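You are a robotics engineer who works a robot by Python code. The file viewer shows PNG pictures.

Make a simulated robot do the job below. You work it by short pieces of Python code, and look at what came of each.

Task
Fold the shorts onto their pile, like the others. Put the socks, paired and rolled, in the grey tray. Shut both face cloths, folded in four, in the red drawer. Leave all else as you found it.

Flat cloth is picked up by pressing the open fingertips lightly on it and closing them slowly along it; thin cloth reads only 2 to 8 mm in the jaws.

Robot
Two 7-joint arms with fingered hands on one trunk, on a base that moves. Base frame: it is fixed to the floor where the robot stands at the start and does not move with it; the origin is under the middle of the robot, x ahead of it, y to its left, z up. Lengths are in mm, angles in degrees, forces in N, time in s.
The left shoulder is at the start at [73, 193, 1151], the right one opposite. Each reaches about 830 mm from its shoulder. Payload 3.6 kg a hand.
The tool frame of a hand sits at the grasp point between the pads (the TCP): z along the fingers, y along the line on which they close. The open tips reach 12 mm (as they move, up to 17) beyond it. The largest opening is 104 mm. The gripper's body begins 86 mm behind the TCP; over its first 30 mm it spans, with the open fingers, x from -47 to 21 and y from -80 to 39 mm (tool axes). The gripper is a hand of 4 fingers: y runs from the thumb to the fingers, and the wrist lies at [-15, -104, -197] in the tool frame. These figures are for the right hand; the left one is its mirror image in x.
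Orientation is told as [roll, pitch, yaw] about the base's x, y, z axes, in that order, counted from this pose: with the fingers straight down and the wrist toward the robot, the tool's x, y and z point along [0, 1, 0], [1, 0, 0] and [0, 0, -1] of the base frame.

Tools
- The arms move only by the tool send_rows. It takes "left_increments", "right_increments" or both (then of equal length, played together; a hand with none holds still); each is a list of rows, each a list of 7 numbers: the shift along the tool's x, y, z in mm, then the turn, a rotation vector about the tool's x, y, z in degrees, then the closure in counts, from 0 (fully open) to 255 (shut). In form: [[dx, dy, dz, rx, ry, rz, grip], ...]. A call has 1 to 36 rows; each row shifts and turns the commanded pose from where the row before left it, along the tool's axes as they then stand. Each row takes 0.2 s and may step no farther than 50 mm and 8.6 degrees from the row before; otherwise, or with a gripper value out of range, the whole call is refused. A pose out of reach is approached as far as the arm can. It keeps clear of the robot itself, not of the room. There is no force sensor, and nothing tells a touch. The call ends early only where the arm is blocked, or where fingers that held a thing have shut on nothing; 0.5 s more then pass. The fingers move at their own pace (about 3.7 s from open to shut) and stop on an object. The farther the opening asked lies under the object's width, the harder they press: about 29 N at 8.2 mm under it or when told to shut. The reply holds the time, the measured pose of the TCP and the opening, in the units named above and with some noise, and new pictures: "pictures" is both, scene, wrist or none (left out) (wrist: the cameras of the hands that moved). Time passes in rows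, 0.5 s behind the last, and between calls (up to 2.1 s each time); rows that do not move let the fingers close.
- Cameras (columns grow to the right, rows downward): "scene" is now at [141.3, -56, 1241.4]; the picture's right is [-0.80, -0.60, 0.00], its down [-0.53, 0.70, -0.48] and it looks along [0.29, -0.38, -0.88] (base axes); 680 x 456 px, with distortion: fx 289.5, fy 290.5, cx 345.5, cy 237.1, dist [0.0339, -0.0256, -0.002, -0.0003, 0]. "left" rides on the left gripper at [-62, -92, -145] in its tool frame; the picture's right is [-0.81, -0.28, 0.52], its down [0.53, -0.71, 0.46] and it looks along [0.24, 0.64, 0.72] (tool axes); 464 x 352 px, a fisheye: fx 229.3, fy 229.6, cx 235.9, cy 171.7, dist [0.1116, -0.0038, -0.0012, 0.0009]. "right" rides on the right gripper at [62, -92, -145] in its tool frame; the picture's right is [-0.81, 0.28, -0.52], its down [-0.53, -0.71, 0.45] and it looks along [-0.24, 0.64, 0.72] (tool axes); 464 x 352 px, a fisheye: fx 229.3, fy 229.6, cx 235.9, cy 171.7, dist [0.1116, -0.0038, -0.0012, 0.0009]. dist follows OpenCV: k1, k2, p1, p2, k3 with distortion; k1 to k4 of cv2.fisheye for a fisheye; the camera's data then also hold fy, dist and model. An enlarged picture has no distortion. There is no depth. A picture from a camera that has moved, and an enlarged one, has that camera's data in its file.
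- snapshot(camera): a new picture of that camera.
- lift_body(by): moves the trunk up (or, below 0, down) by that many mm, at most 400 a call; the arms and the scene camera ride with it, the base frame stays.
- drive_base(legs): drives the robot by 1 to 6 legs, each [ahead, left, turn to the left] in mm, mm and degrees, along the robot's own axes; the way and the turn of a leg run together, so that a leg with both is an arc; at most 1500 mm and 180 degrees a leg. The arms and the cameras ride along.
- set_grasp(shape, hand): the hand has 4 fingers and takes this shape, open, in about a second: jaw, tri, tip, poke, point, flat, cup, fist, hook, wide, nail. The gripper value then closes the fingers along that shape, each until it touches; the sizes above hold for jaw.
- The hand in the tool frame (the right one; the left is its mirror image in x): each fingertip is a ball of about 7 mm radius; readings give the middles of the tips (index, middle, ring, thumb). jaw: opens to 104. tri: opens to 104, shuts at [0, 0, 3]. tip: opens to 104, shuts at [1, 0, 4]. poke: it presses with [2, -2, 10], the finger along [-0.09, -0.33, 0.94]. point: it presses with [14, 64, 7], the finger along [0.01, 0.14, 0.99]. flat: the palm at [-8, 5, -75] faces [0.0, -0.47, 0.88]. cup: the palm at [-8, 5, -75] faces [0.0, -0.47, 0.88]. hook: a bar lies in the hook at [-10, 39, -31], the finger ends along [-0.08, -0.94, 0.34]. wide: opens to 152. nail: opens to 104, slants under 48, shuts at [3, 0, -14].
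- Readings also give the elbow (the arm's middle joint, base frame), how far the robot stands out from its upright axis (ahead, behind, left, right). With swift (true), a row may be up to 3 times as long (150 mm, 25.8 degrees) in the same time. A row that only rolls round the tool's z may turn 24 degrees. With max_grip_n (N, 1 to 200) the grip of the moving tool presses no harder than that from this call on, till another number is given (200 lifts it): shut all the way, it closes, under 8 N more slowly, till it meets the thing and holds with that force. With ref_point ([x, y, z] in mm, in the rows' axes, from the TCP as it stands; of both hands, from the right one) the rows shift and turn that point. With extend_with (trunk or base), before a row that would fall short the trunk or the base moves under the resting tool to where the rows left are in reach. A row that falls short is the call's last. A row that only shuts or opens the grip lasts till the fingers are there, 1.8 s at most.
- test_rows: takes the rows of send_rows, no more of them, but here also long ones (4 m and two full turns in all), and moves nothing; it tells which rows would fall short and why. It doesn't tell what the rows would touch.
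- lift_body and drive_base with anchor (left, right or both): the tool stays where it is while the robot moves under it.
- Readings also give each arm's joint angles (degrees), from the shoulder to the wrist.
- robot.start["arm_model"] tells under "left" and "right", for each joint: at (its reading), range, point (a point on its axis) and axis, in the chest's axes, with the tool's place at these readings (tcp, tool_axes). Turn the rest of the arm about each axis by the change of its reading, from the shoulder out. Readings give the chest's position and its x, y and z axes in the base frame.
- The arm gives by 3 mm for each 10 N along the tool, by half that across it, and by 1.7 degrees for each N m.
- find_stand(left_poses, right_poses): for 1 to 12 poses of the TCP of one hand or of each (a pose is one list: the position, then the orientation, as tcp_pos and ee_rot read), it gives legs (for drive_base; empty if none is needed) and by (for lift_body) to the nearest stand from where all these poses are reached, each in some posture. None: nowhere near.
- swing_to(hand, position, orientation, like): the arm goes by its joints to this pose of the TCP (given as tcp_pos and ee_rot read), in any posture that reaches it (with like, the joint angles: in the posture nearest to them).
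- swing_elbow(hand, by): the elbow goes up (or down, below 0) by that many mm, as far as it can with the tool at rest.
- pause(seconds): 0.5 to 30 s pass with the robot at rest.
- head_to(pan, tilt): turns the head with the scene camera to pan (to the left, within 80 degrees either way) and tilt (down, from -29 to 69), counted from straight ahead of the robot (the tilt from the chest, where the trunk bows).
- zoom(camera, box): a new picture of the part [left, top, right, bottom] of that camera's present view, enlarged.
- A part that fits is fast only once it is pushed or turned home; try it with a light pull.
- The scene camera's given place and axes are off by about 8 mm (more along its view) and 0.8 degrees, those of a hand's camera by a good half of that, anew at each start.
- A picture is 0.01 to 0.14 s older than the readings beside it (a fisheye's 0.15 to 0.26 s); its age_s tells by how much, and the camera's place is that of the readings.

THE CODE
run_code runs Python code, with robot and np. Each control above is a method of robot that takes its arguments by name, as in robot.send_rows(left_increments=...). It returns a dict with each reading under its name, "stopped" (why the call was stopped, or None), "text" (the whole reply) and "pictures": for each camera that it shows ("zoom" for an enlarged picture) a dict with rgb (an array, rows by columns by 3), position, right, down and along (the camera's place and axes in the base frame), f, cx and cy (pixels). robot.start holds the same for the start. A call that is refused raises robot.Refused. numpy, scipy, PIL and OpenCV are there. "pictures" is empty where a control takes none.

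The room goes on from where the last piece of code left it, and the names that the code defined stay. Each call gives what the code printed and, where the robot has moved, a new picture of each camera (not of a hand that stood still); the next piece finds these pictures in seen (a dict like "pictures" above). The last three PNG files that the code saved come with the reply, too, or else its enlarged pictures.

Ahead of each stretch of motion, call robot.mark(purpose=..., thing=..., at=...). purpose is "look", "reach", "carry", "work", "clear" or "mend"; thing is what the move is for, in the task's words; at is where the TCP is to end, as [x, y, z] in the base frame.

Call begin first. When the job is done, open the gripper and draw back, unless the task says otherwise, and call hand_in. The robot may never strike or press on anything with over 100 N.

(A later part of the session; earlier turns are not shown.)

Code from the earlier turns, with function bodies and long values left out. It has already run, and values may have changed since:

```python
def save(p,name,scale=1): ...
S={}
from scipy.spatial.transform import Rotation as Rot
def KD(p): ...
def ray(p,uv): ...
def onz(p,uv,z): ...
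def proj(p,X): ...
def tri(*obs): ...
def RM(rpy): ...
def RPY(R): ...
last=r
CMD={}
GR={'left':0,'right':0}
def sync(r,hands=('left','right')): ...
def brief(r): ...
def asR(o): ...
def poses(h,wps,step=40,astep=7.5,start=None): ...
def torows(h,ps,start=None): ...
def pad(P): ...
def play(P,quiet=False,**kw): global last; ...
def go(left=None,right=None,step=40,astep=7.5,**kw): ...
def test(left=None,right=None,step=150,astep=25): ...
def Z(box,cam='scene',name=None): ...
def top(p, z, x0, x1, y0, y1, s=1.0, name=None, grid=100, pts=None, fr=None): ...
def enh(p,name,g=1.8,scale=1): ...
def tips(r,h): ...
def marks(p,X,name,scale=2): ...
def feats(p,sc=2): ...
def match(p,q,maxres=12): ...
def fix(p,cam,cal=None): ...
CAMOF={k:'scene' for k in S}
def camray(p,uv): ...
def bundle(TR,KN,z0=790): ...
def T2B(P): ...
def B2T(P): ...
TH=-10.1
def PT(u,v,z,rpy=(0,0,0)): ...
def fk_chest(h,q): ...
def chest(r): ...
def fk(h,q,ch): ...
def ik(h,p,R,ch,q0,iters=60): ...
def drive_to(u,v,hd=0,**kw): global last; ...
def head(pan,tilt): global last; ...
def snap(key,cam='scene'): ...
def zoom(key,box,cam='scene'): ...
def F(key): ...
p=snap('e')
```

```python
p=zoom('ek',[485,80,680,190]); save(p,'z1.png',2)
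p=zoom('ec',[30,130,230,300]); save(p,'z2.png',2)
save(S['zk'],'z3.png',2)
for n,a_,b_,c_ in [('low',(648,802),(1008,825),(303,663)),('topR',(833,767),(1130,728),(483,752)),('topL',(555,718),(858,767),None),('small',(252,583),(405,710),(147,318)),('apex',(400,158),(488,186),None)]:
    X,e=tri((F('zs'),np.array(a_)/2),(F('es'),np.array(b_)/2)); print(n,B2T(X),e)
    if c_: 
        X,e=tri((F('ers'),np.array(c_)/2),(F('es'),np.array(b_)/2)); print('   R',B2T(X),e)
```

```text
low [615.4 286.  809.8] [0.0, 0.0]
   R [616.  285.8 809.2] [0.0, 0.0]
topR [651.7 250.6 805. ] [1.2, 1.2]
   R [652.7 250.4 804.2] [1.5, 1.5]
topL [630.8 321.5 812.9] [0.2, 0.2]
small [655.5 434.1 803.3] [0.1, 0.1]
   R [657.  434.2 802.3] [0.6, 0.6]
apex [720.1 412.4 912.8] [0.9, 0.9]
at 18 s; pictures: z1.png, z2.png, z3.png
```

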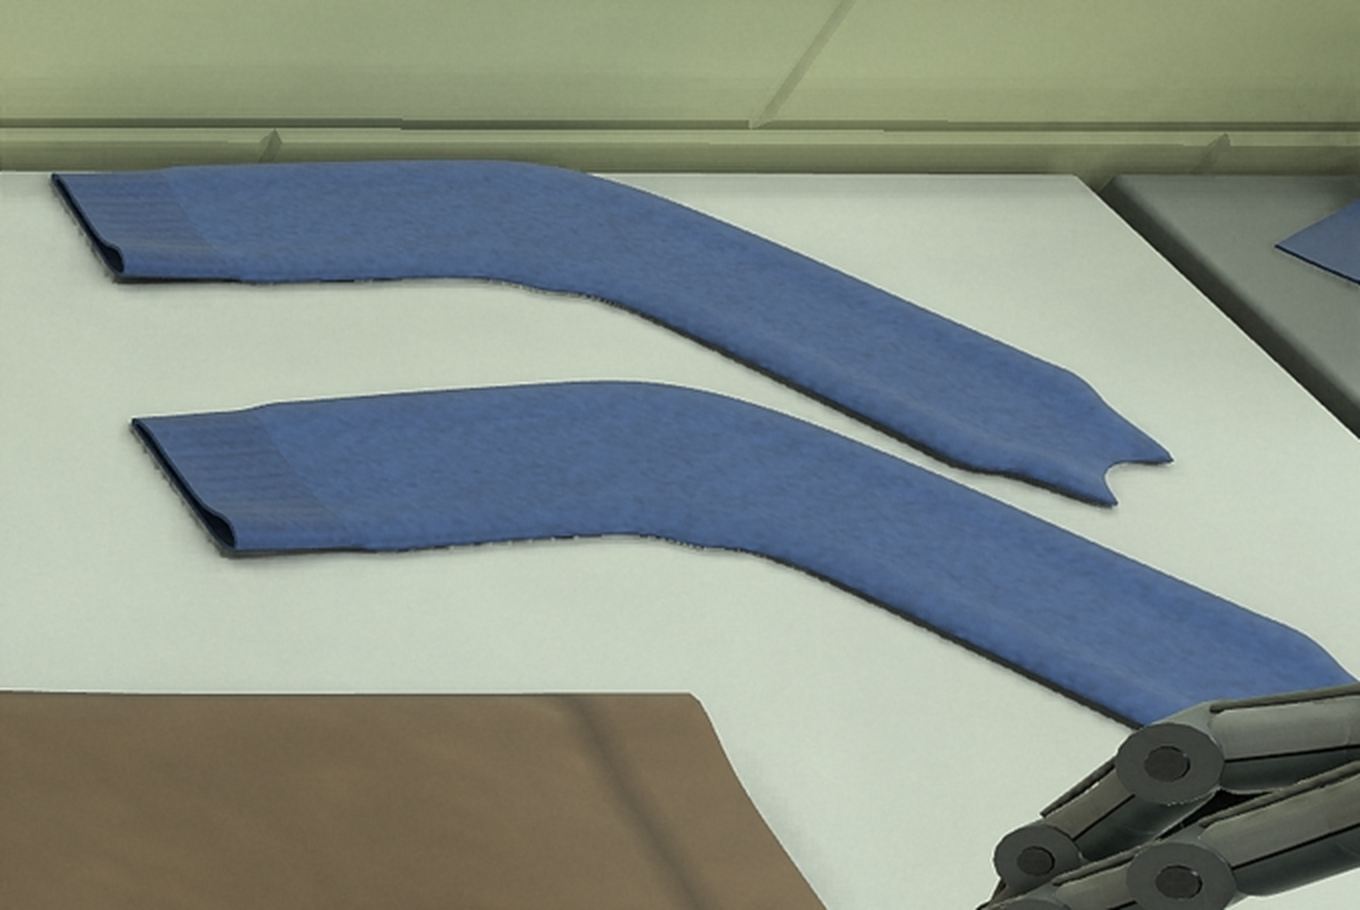

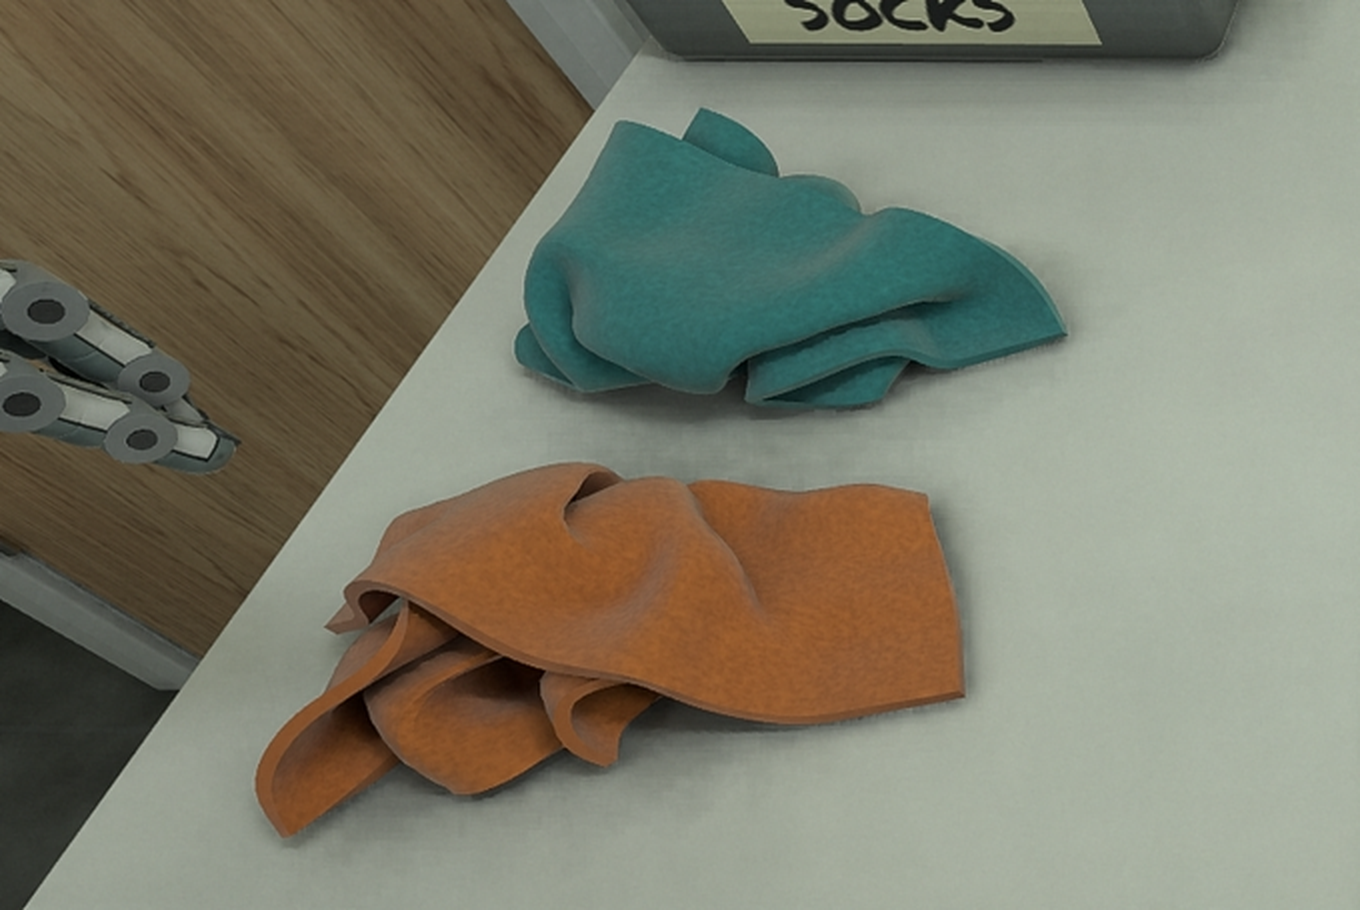

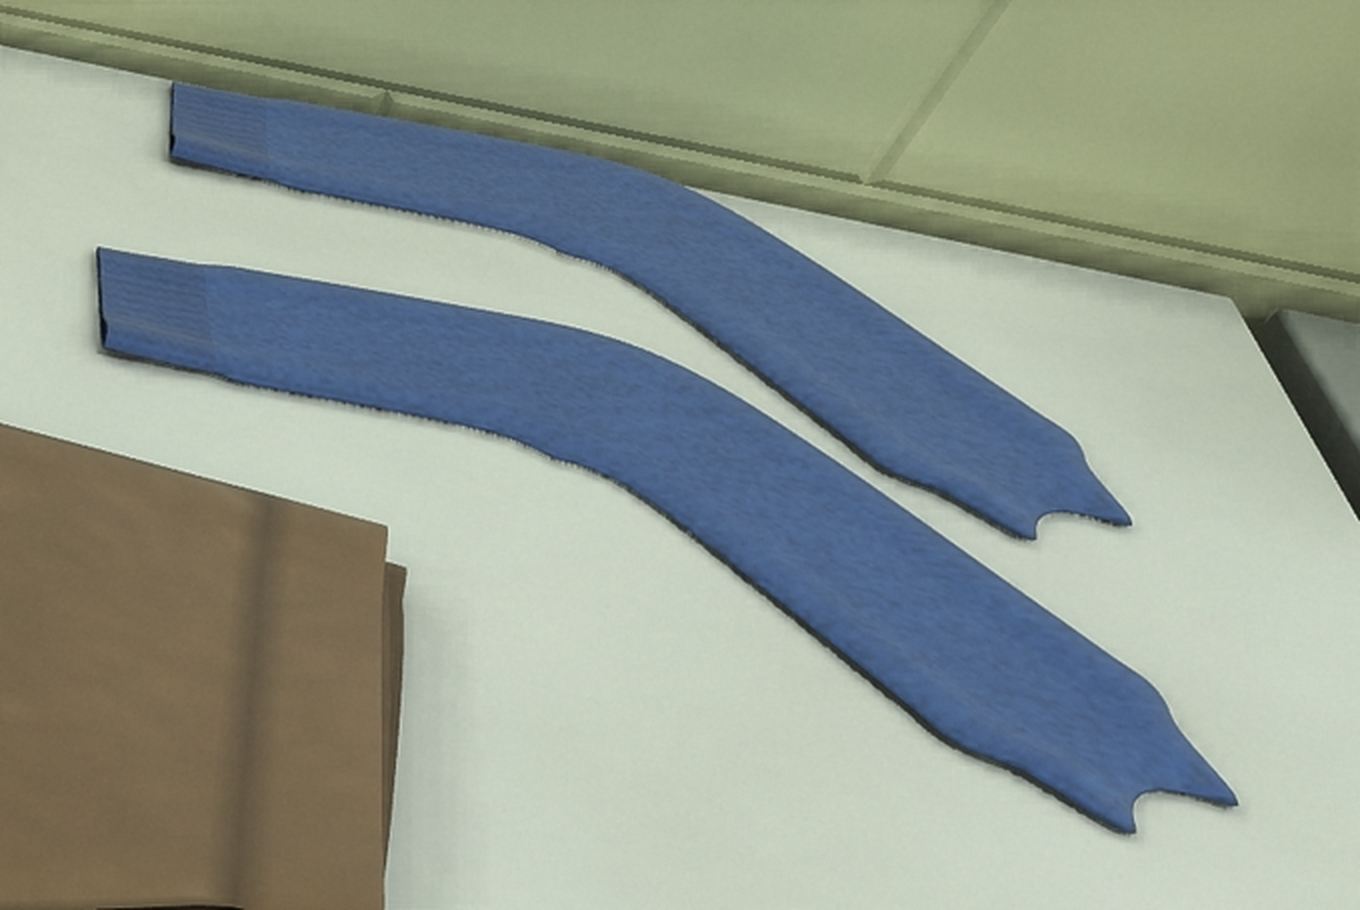

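```python
def h2(a): return (np.array(a,float)+.5)/2-.5
for n,k1,a_,k2,b_ in [('tablecorner','zk',h2((1230,297)),'ek',h2((1075,175))),('cuff','zk',h2((98,248)),'ek',h2((132,419))),('cuff2','zk',h2((173,82)),'ek',h2((52,175))),('toe','zk',h2((1131,524)),'ek',h2((1172,461))),
   ('orange bottom','zc',(408,381),'ec',h2((965,697))),('teal bottom','zc',(591,239),'ec',h2((1067,336))),('pile waist far','zk',h2((387,526)),'ek',h2((693,694)))]:
    X,e=tri((F(k1),a_),(F(k2),b_)); print(n,B2T(X),e)
X,e=tri((F('e'),(0,330)),(F('el'),(303,345)));print(B2T(X),e)
```

```text
tablecorner [1108.3 -458.7  800.9] [0.5, 0.5]
cuff [928.3  -0.8 802.6] [0.0, 0.0]
cuff2 [1100.6  -17.6  802.7] [0.4, 0.4]
toe [ 906.4 -378.   803.5] [0.5, 0.5]
orange bottom [535.2 690.3 801. ] [0.2, 0.2]
teal bottom [700.5 705.3 799.8] [0.3, 0.3]
pile waist far [ 750.4 -113.4  828.4] [0.1, 0.1]
[409.7 959.8 785.2] [1.0, 1.0]
at 18 s; pictures: none, as the robot has not moved
```

```python
ZT=800
RT=Rot.from_euler('z',TH,degrees=True).as_matrix()
def W(w):
    w=list(w)
    if w[0] is not None: w[0]=T2B(w[0])
    if w[1] is not None: w[1]=RT@asR(w[1])
    return tuple(w)
def tb(r=None):
    r=r or last
    s=f"t={r['time']} stop={r['stopped']} base={B2T([*r['robot x, y, heading'][:2],0])[:2]} hd={r['robot x, y, heading'][2]-TH:.1f} chestz={r['chest position'][2]}"
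    for h in('left','right'):
        s+=f"\n {h}: {B2T(r[h+'_tcp_pos'])} {RPY(RT.T@RM(r[h+'_ee_rot']))} w={r[h+'_grip_width']} g={GR[h]} cmd={B2T(CMD[h][0])} lowtip={tips(r,h)[:,2].min()-7:.1f} q={np.round(r[h+'_joint angles']).astype(int).tolist()}"
    print(s)
def G(left=None,right=None,quiet=False,**kw):
    r=go(left=[W(w) for w in left] if left else None,right=[W(w) for w in right] if right else None,quiet=True,**kw)
    if not quiet: tb(r)
    return r
def TT(left=None,right=None,**kw):
    P={h:poses(h,[W(x) for x in w],kw.get('step',150),kw.get('astep',25)) for h,w in(('left',left),('right',right)) if w}
    P,n=pad(P)
    r=robot.test_rows(**{h+'_increments':torows(h,v) for h,v in P.items()})
    print('\n'.join(l for l in r['text'].split('\n') if 'fingertips' not in l)); return r
def M(purpose,thing,at): robot.mark(purpose=purpose,thing=thing,at=[float(round(a,1)) for a in T2B(at)])
def cur(h): return B2T(CMD[h][0])
TT(right=[([656,272,900],[0,0,16],140),([656,272,815],None,None),([600,350,1300],[0,-40,16],None)])
M('reach','shorts',[656,272,815])
G(right=[([640,230,930],[0,0,16],140),([656,272.5,870],None,None,3)])
print(last['right_fingertips'])
```

```text
right hand would fall short: row 8 (row 8: the arm would meet the robot's body; short by 30.0 mm and 2.0 degrees; the last pose is in reach with the trunk moved by 50.0 mm; with extend_with the robot looks for a place from which the rows are in reach)
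t=21.5 stop=None base=[106.5 394.6] hd=0.3 chestz=1161.9
 left: [488.7 875.3 929.9] [  0.   -0.3 -29.5] w=103.8 g=0 cmd=[488.6 875.5 929.5] lowtip=919.2 q=[108, 107, -86, 104, 116, -52, -43]
 right: [655.8 271.9 869.8] [-0.1  0.2 16. ] w=46.4 g=140 cmd=[656.  272.5 870. ] lowtip=858.3 q=[-38, 142, 44, 112, 50, -38, 82]
[[6.2, 30.4, 3.9], [-11.4, 30.2, 4.4], [-26.3, 31.3, 0.0], [-0.1, -30.6, 2.9]]
at 22 s; pictures: scene, right
```

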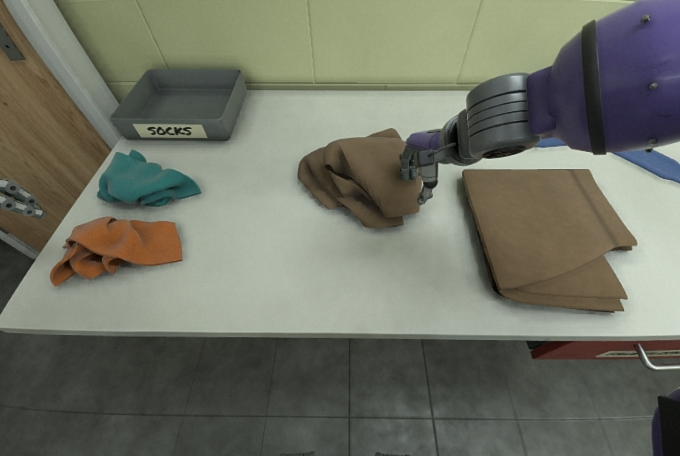

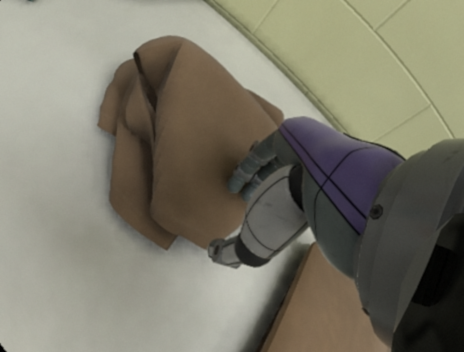

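```python
G(right=[([656,272.5,825],None,None,2),([656,272.5,810.5],None,None,2)])
enh(zoom('t',[130,120,320,290],'right'),'z1.png',2,1.5)
G(right=[(None,None,255)])
enh(zoom('t',[130,120,320,290],'right'),'z2.png',2,1.5)
print(last['right_fingertips'])
```

```text
t=22.8 stop=None base=[106.5 394.6] hd=0.3 chestz=1161.7
 left: [487.6 875.4 929.9] [  0.1  -0.4 -29.5] w=103.8 g=0 cmd=[488.6 875.5 929.5] lowtip=919.3 q=[108, 107, -86, 104, 116, -52, -43]
 right: [658.2 273.4 818.7] [ 0.  -1.2 16. ] w=46.1 g=140 cmd=[656.  272.5 810.5] lowtip=808.2 q=[-50, 141, 48, 108, 38, -39, 86]
t=25.9 stop=None base=[106.4 394.7] hd=0.3 chestz=1161.6
 left: [487.8 875.4 929.9] [  0.   -0.3 -29.5] w=103.8 g=0 cmd=[488.6 875.5 929.5] lowtip=919.2 q=[108, 107, -86, 104, 116, -52, -43]
 right: [656.9 274.  815.9] [ 0.  -0.5 16.2] w=0.0 g=255 cmd=[656.  272.5 810.5] lowtip=804.0 q=[-50, 142, 48, 108, 39, -39, 86]
[[5.6, 6.0, 5.0], [-10.5, 6.6, 3.4], [-27.6, 0.2, 0.2], [-0.4, -8.9, 4.2]]
at 26 s; pictures: scene, right, z1.png, z2.png
```

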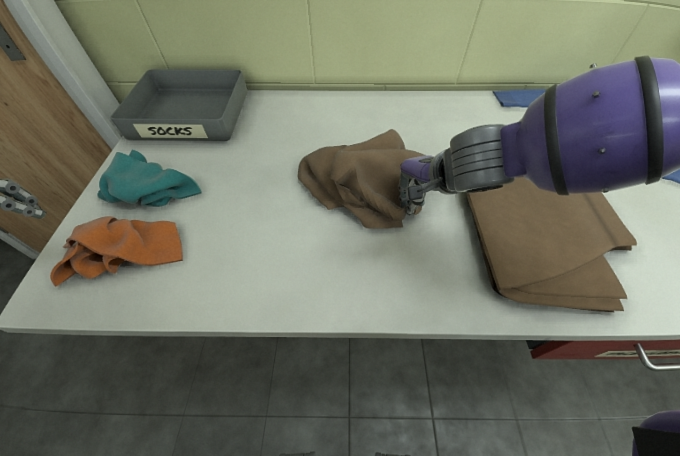

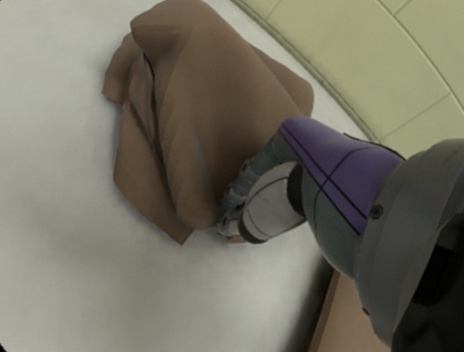

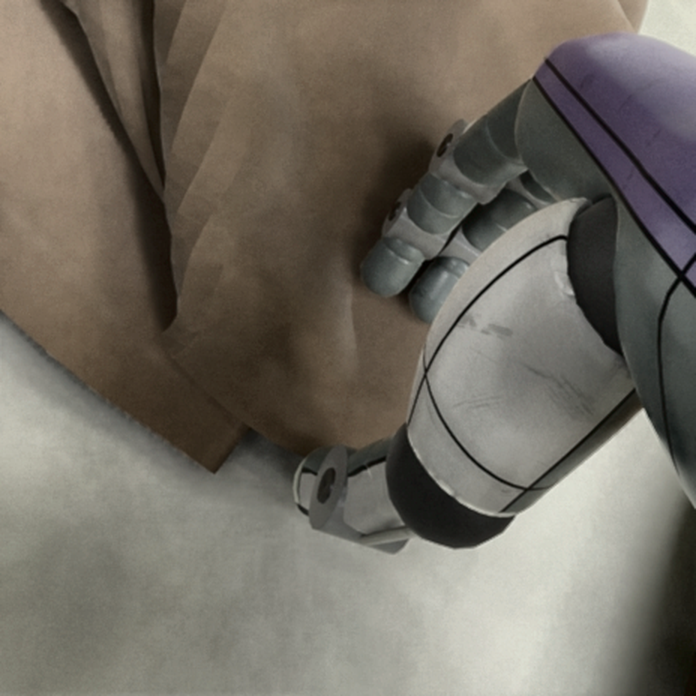

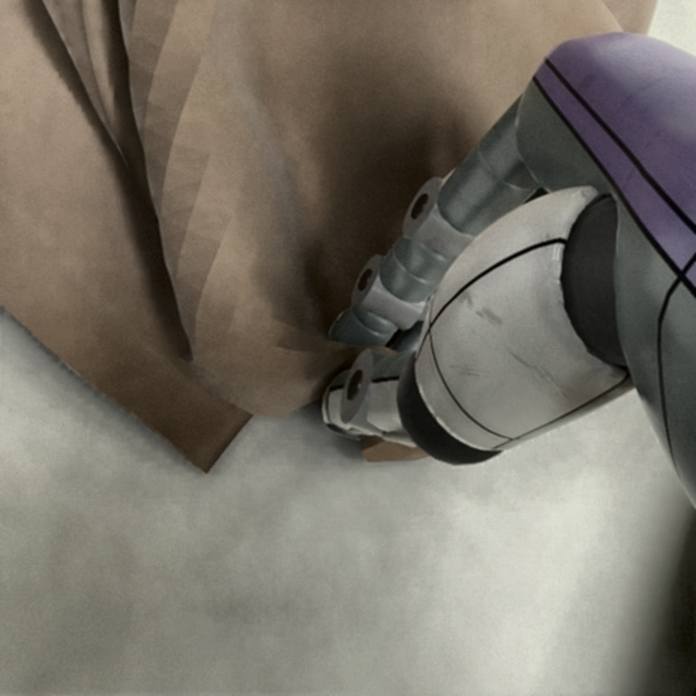

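```python
M('work','shorts',[660,260,950])
G(right=[([656,272.5,840],None,None,3),([660,260,950],None,None)],step=25)
save(snap('t'),'a.png',2)
```

```text
t=27.9 stop=None base=[106.4 394.7] hd=0.3 chestz=1160.9
 left: [488.5 875.3 929.8] [  0.   -0.3 -29.5] w=103.8 g=0 cmd=[488.6 875.5 929.5] lowtip=919.1 q=[108, 107, -86, 104, 116, -52, -43]
 right: [658.9 259.8 949.9] [ 0.  0. 16.] w=0.0 g=255 cmd=[660. 260. 950.] lowtip=937.8 q=[-30, 136, 50, 113, 68, -43, 65]
at 28 s; pictures: scene, right, a.png
```

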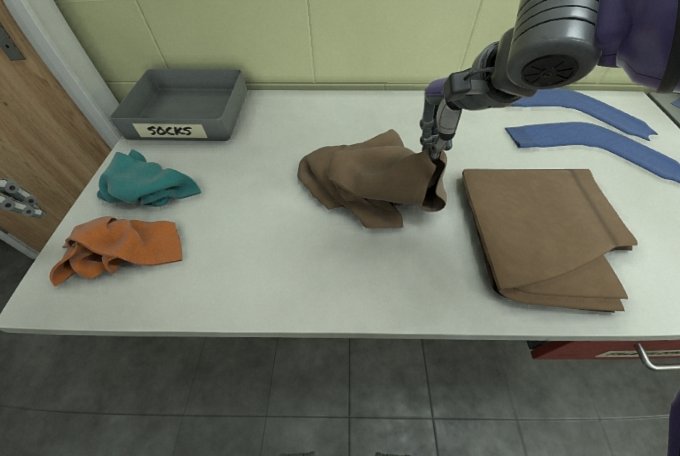

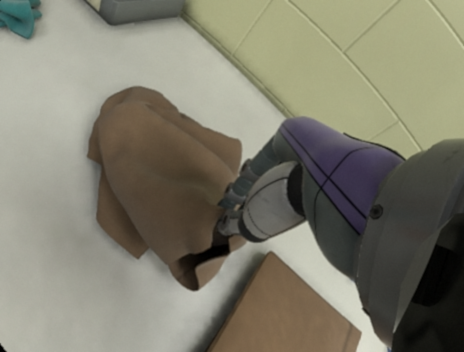

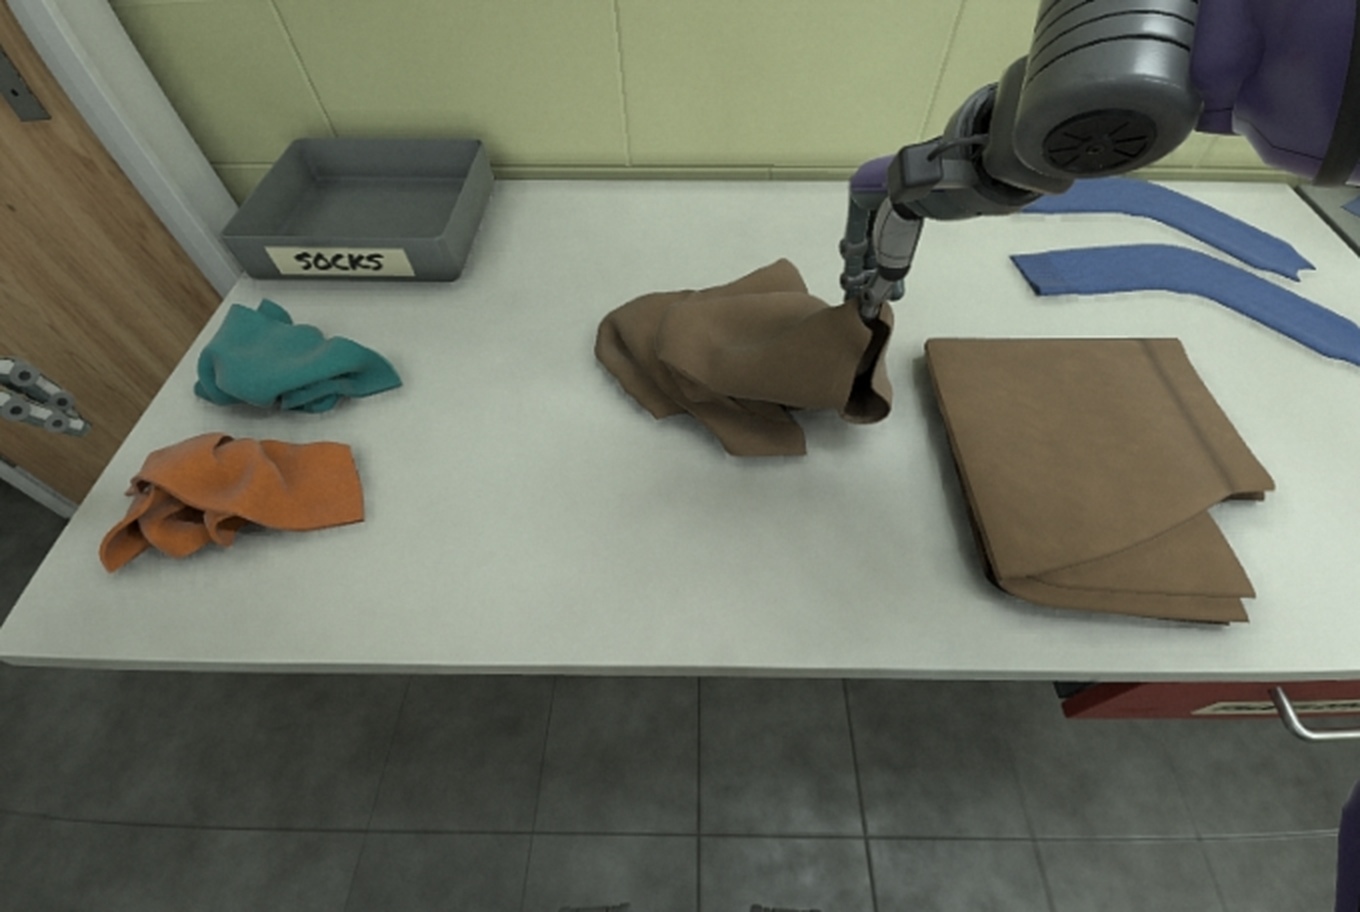

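```python
enh(zoom('t',[290,115,460,235]),'z1.png',3,2)
enh(zoom('t2',[75,75,290,300],'right'),'z2.png',3,2)
```

```text
at 29 s; pictures: z1.png, z2.png
```

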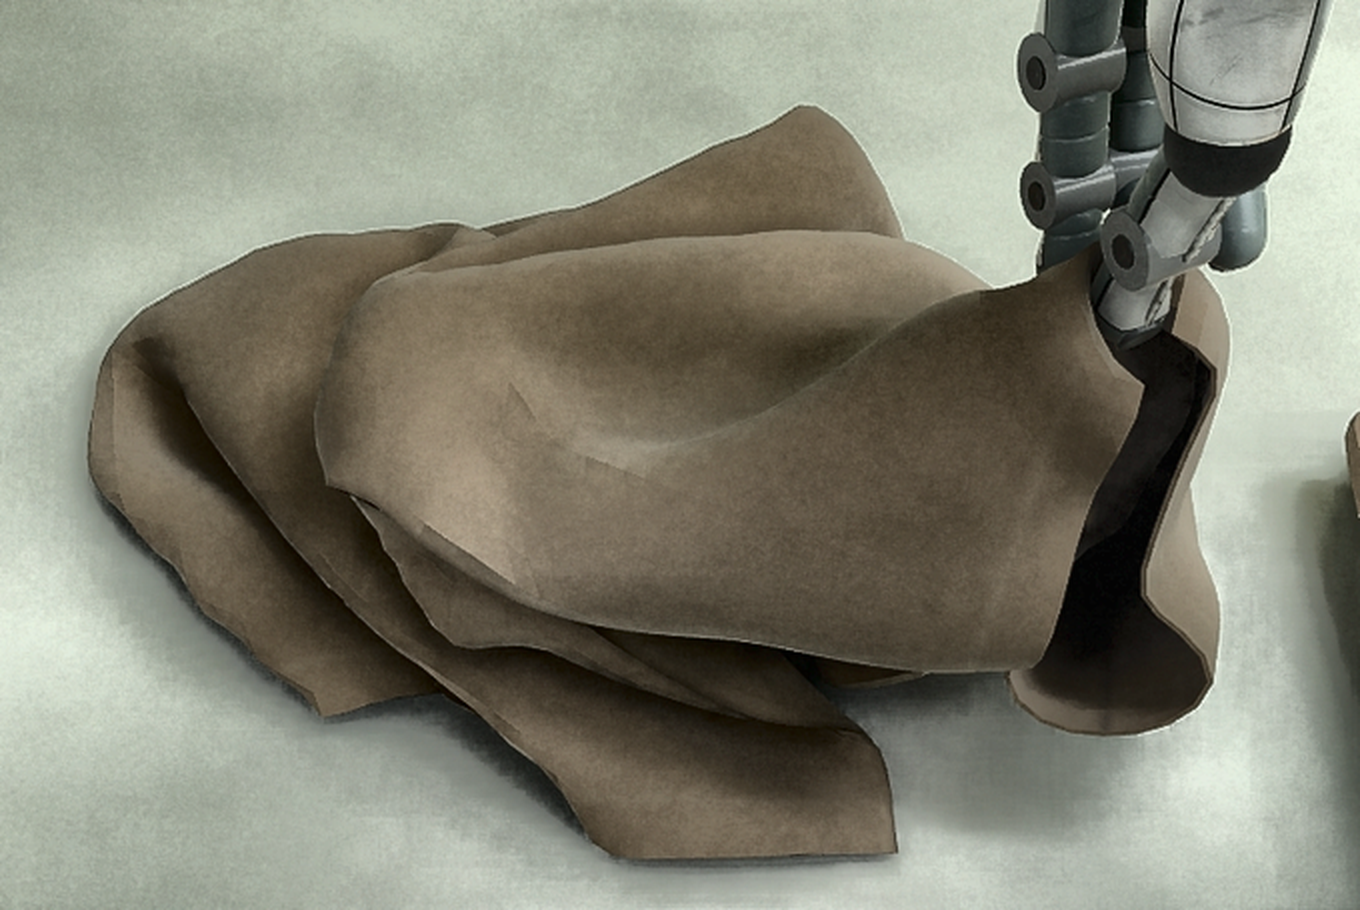

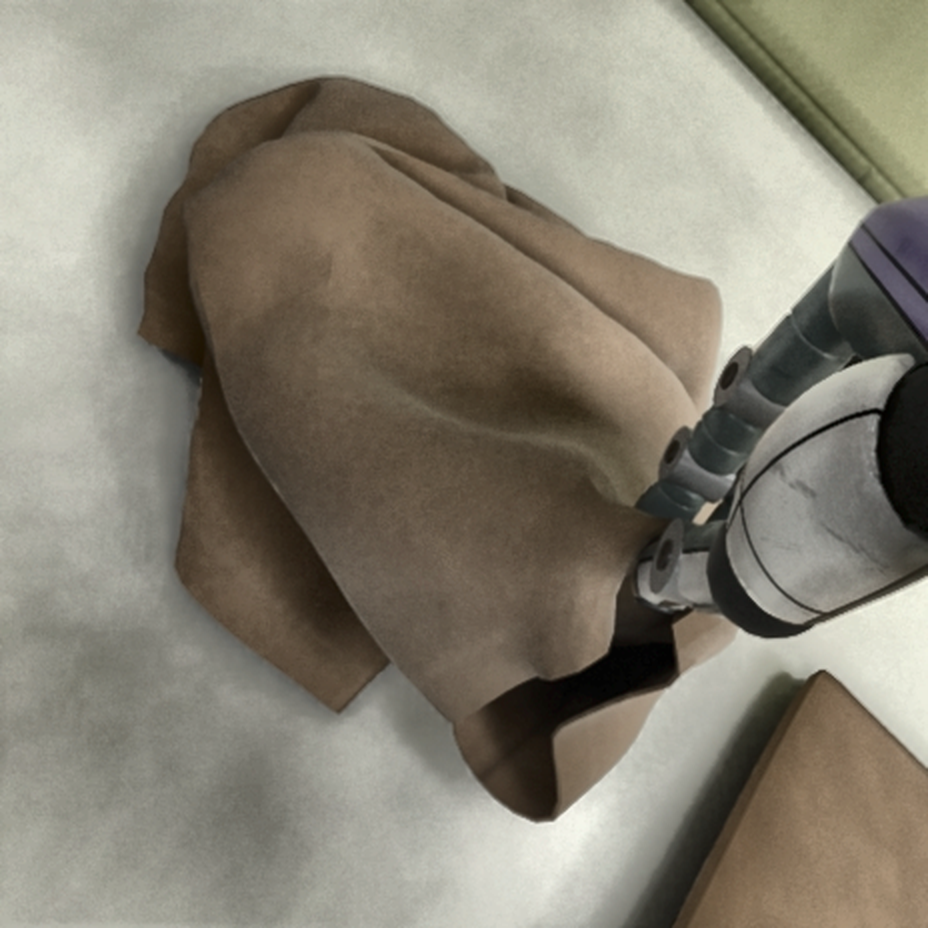

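```python
TT(right=[([690,300,1100],[0,-20,20],None),([720,330,1330],[0,-55,25],None)])
TT(right=[([690,300,1100],[0,-20,20],None),([720,330,1400],[0,-70,25],None)]);
```

```text
every row is in reach
every row is in reach
at 29 s; pictures: scene
```

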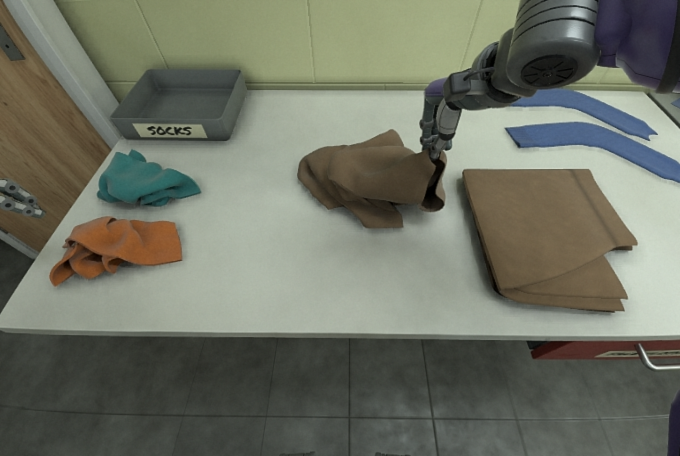

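```python
M('work','shorts',[720,330,1330])
G(right=[([690,300,1100],[0,-20,20],None),([720,330,1330],[0,-55,25],None)],step=25)
head(0,25)
save(snap('t'),'a.png',2)
```

```text
t=32.8 stop=None base=[106.4 394.7] hd=0.3 chestz=1162.7
 left: [488.7 875.4 929.6] [  0.   -0.3 -29.5] w=103.8 g=0 cmd=[488.6 875.5 929.5] lowtip=918.9 q=[108, 107, -87, 104, 116, -52, -43]
 right: [ 719.5  330.8 1329.5] [ -0.5 -54.9  25.5] w=0.0 g=255 cmd=[ 720.  330. 1330.] lowtip=1313.9 q=[-17, 133, 73, 108, 39, -34, 81]
at 34 s; pictures: scene, right, a.png
```

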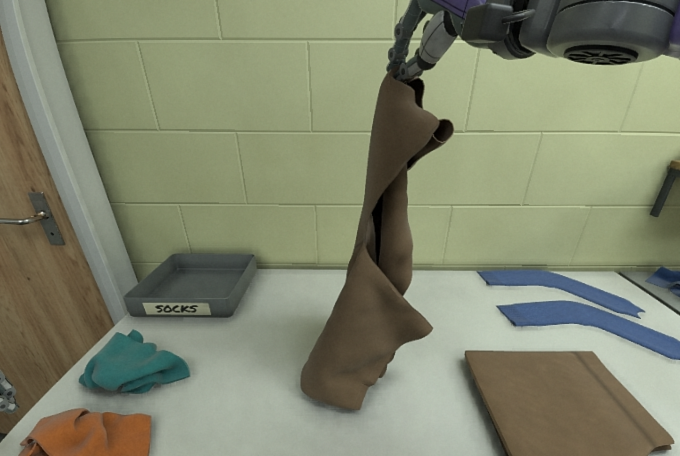

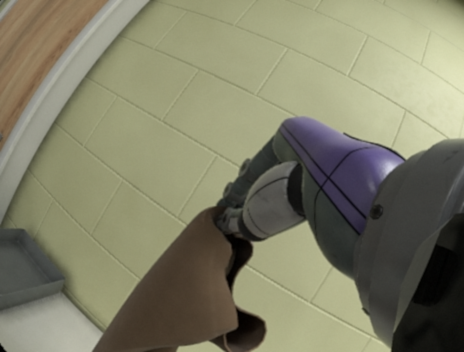

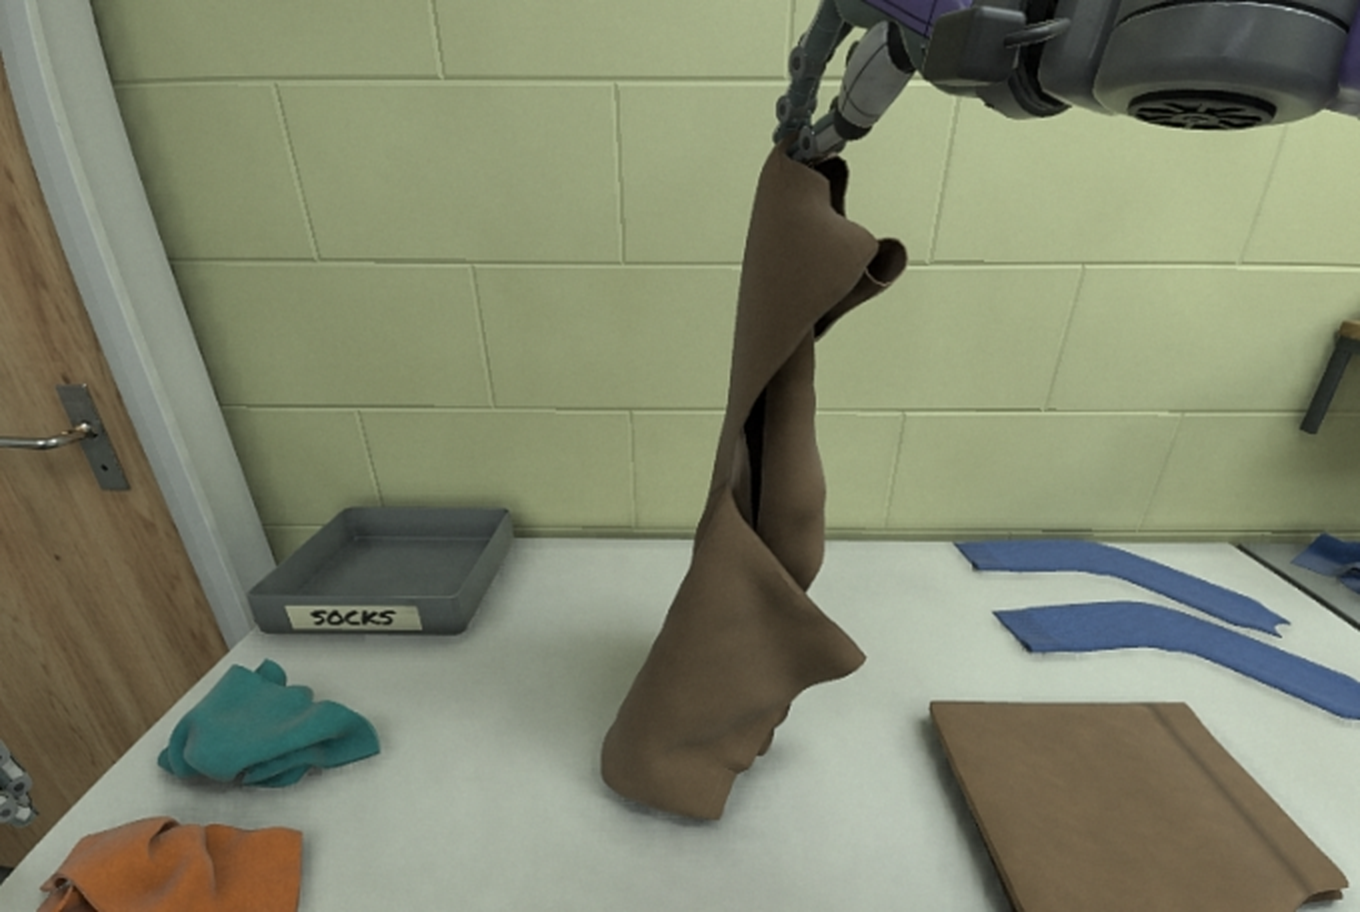

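```python
def bright(p,name,scale=2,gam=0.6,g=2):
    a=(255*(p['rgb']/255.)**gam).astype(np.uint8); enh(a,name,g,scale)
bright(zoom('h1',[320,60,500,240]),'z1.png')
bright(zoom('h2',[280,220,460,420]),'z2.png')
bright(snap('hl','left'),'z3.png')
```

```text
at 37 s; pictures: z1.png, z2.png, z3.png
```

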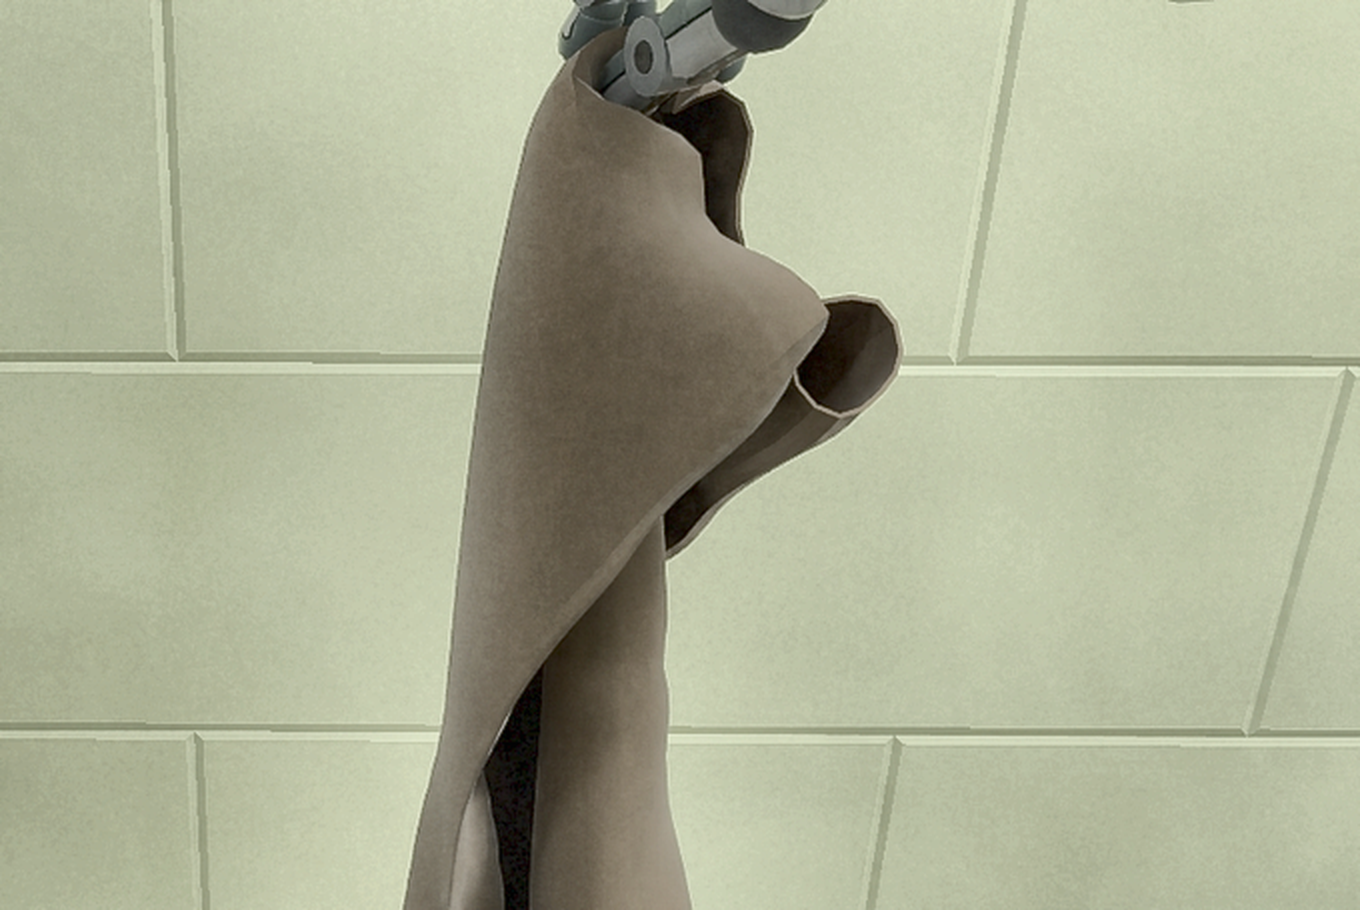

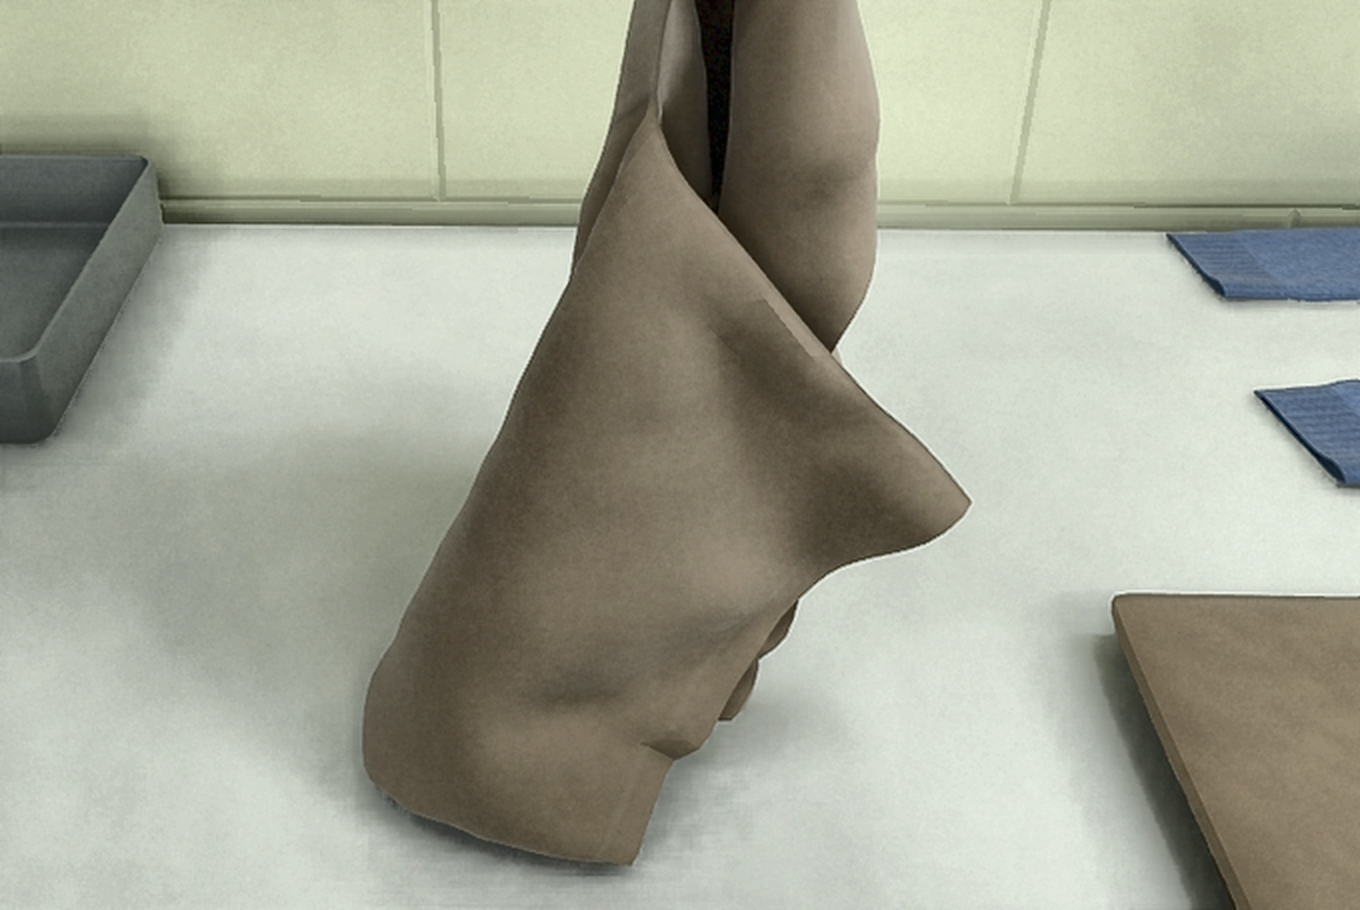

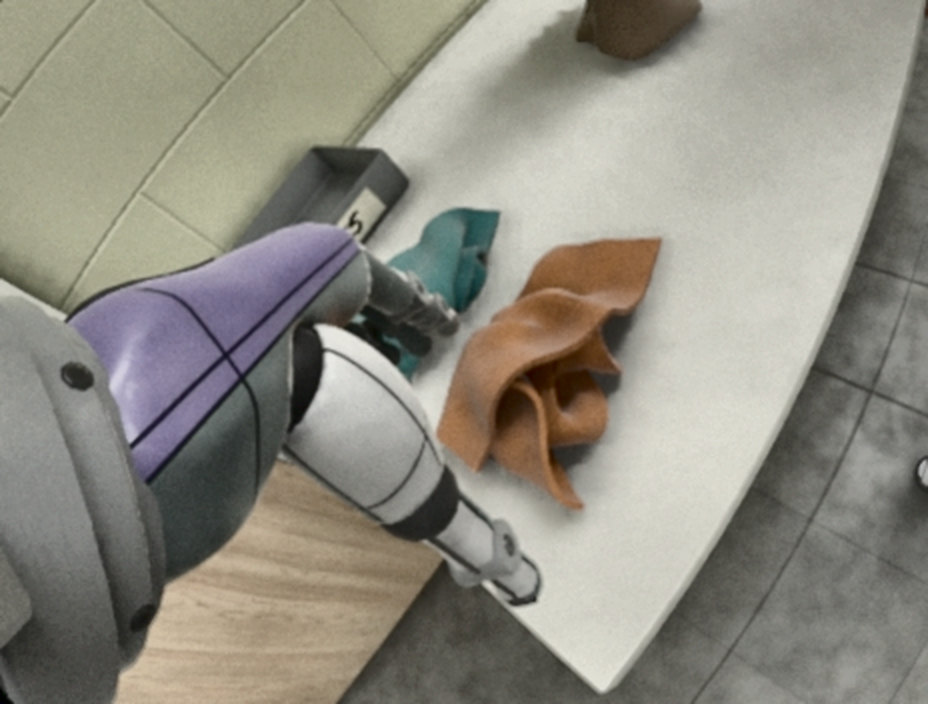

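```python
def onu(p,uv,u):
    o,d=ray(p,uv); o=B2T(o); d=B2T(d); return o+d*(u-o[0])/d[0]
def onzT(p,uv,z=803): return B2T(onz(p,uv,z))
h1,h2_=F('h1'),F('h2')
print('A inner',onu(h1,h2((828,315)),700))
print('crotch',onu(h2_,h2((655,110)),700))
print('B inner',onu(h2_,h2((970,500)),660))
print('B outer',onzT(h2_,h2((635,862)),805), tri((h2_,h2((635,862))),(F('hl'),h2((702,8)))))
X,e=tri((h2_,h2((635,862))),(F('hl'),h2((702,8))));print(B2T(X),e)
print('bend',onzT(h2_,h2((375,790)),805))
print('far',onzT(h2_,h2((725,718)),803),onzT(F('hl'),h2((577,38))),onzT(F('hl'),h2((630,58))))
bright(zoom('t',[270,0,370,50],'left'),'z3.png')
```

```text
A inner [ 700.   277.8 1271. ]
crotch [ 700.   368.3 1096.7]
B inner [660.  255.  963.8]
B outer [633.4 370.4 805. ] (array([686.4, 254.1, 808.3]), [0.0, 0.0])
[631.2 370.5 808.3] [0.0, 0.0]
bend [662.4 475.3 805. ]
far [700.2 329.3 803. ] [787.7 411.5 803. ] [682.4 462.4 803. ]
at 37 s; pictures: z3.png
```

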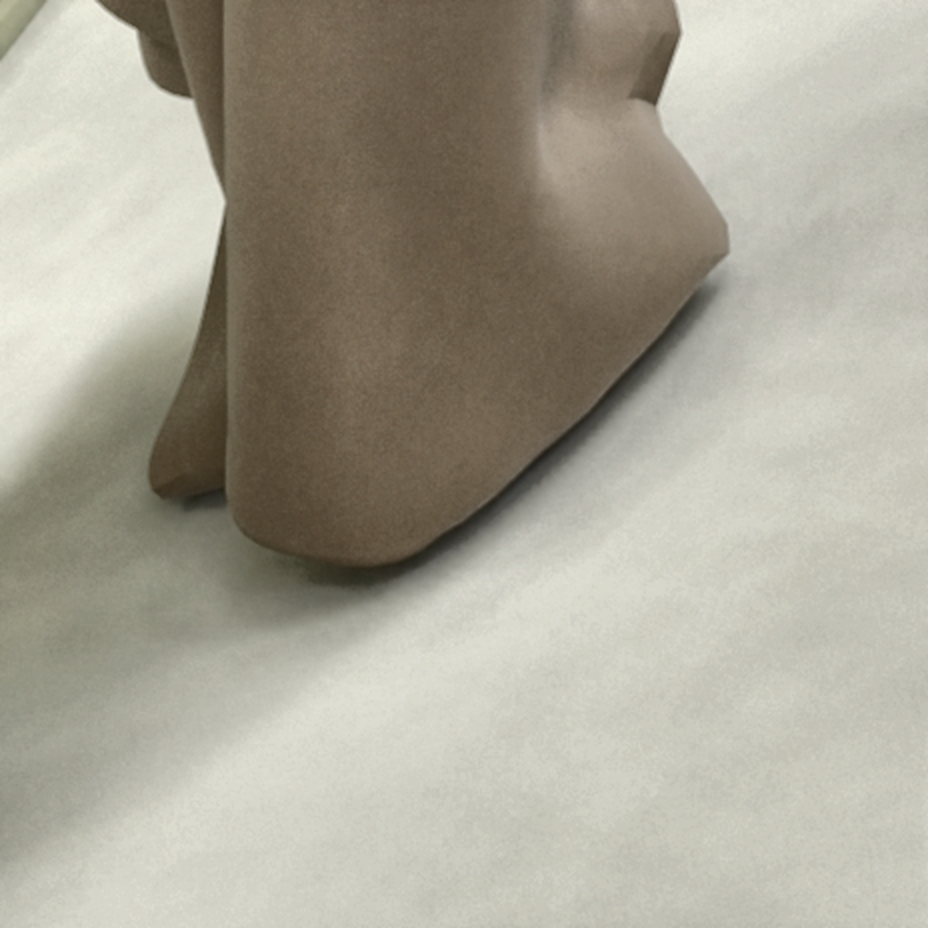

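```python
TT(right=[([850,200,1130],[0,-50,10],None)],left=[([590,560,950],[0,0,-30],140)])
M('work','shorts',[850,200,1130])
G(right=[([850,200,1130],[0,-50,10],None,10)],left=[([590,560,950],[0,0,-30],140,10)])
head(0,48)
save(snap('t'),'a.png',2)
```

```text
every row is in reach
t=39.4 stop=None base=[106.4 394.7] hd=0.3 chestz=1160.5
 left: [589.5 560.1 950.4] [  0.1  -0.1 -29.9] w=47.3 g=140 cmd=[590. 560. 950.] lowtip=939.3 q=[109, 65, -79, 126, 68, -62, 34]
 right: [ 849.1  200.4 1129.6] [  0.1 -50.    9.9] w=0.0 g=255 cmd=[ 850.  200. 1130.] lowtip=1114.1 q=[-47, 130, 75, 93, 6, -31, 94]
at 41 s; pictures: scene, right, left, a.png
```

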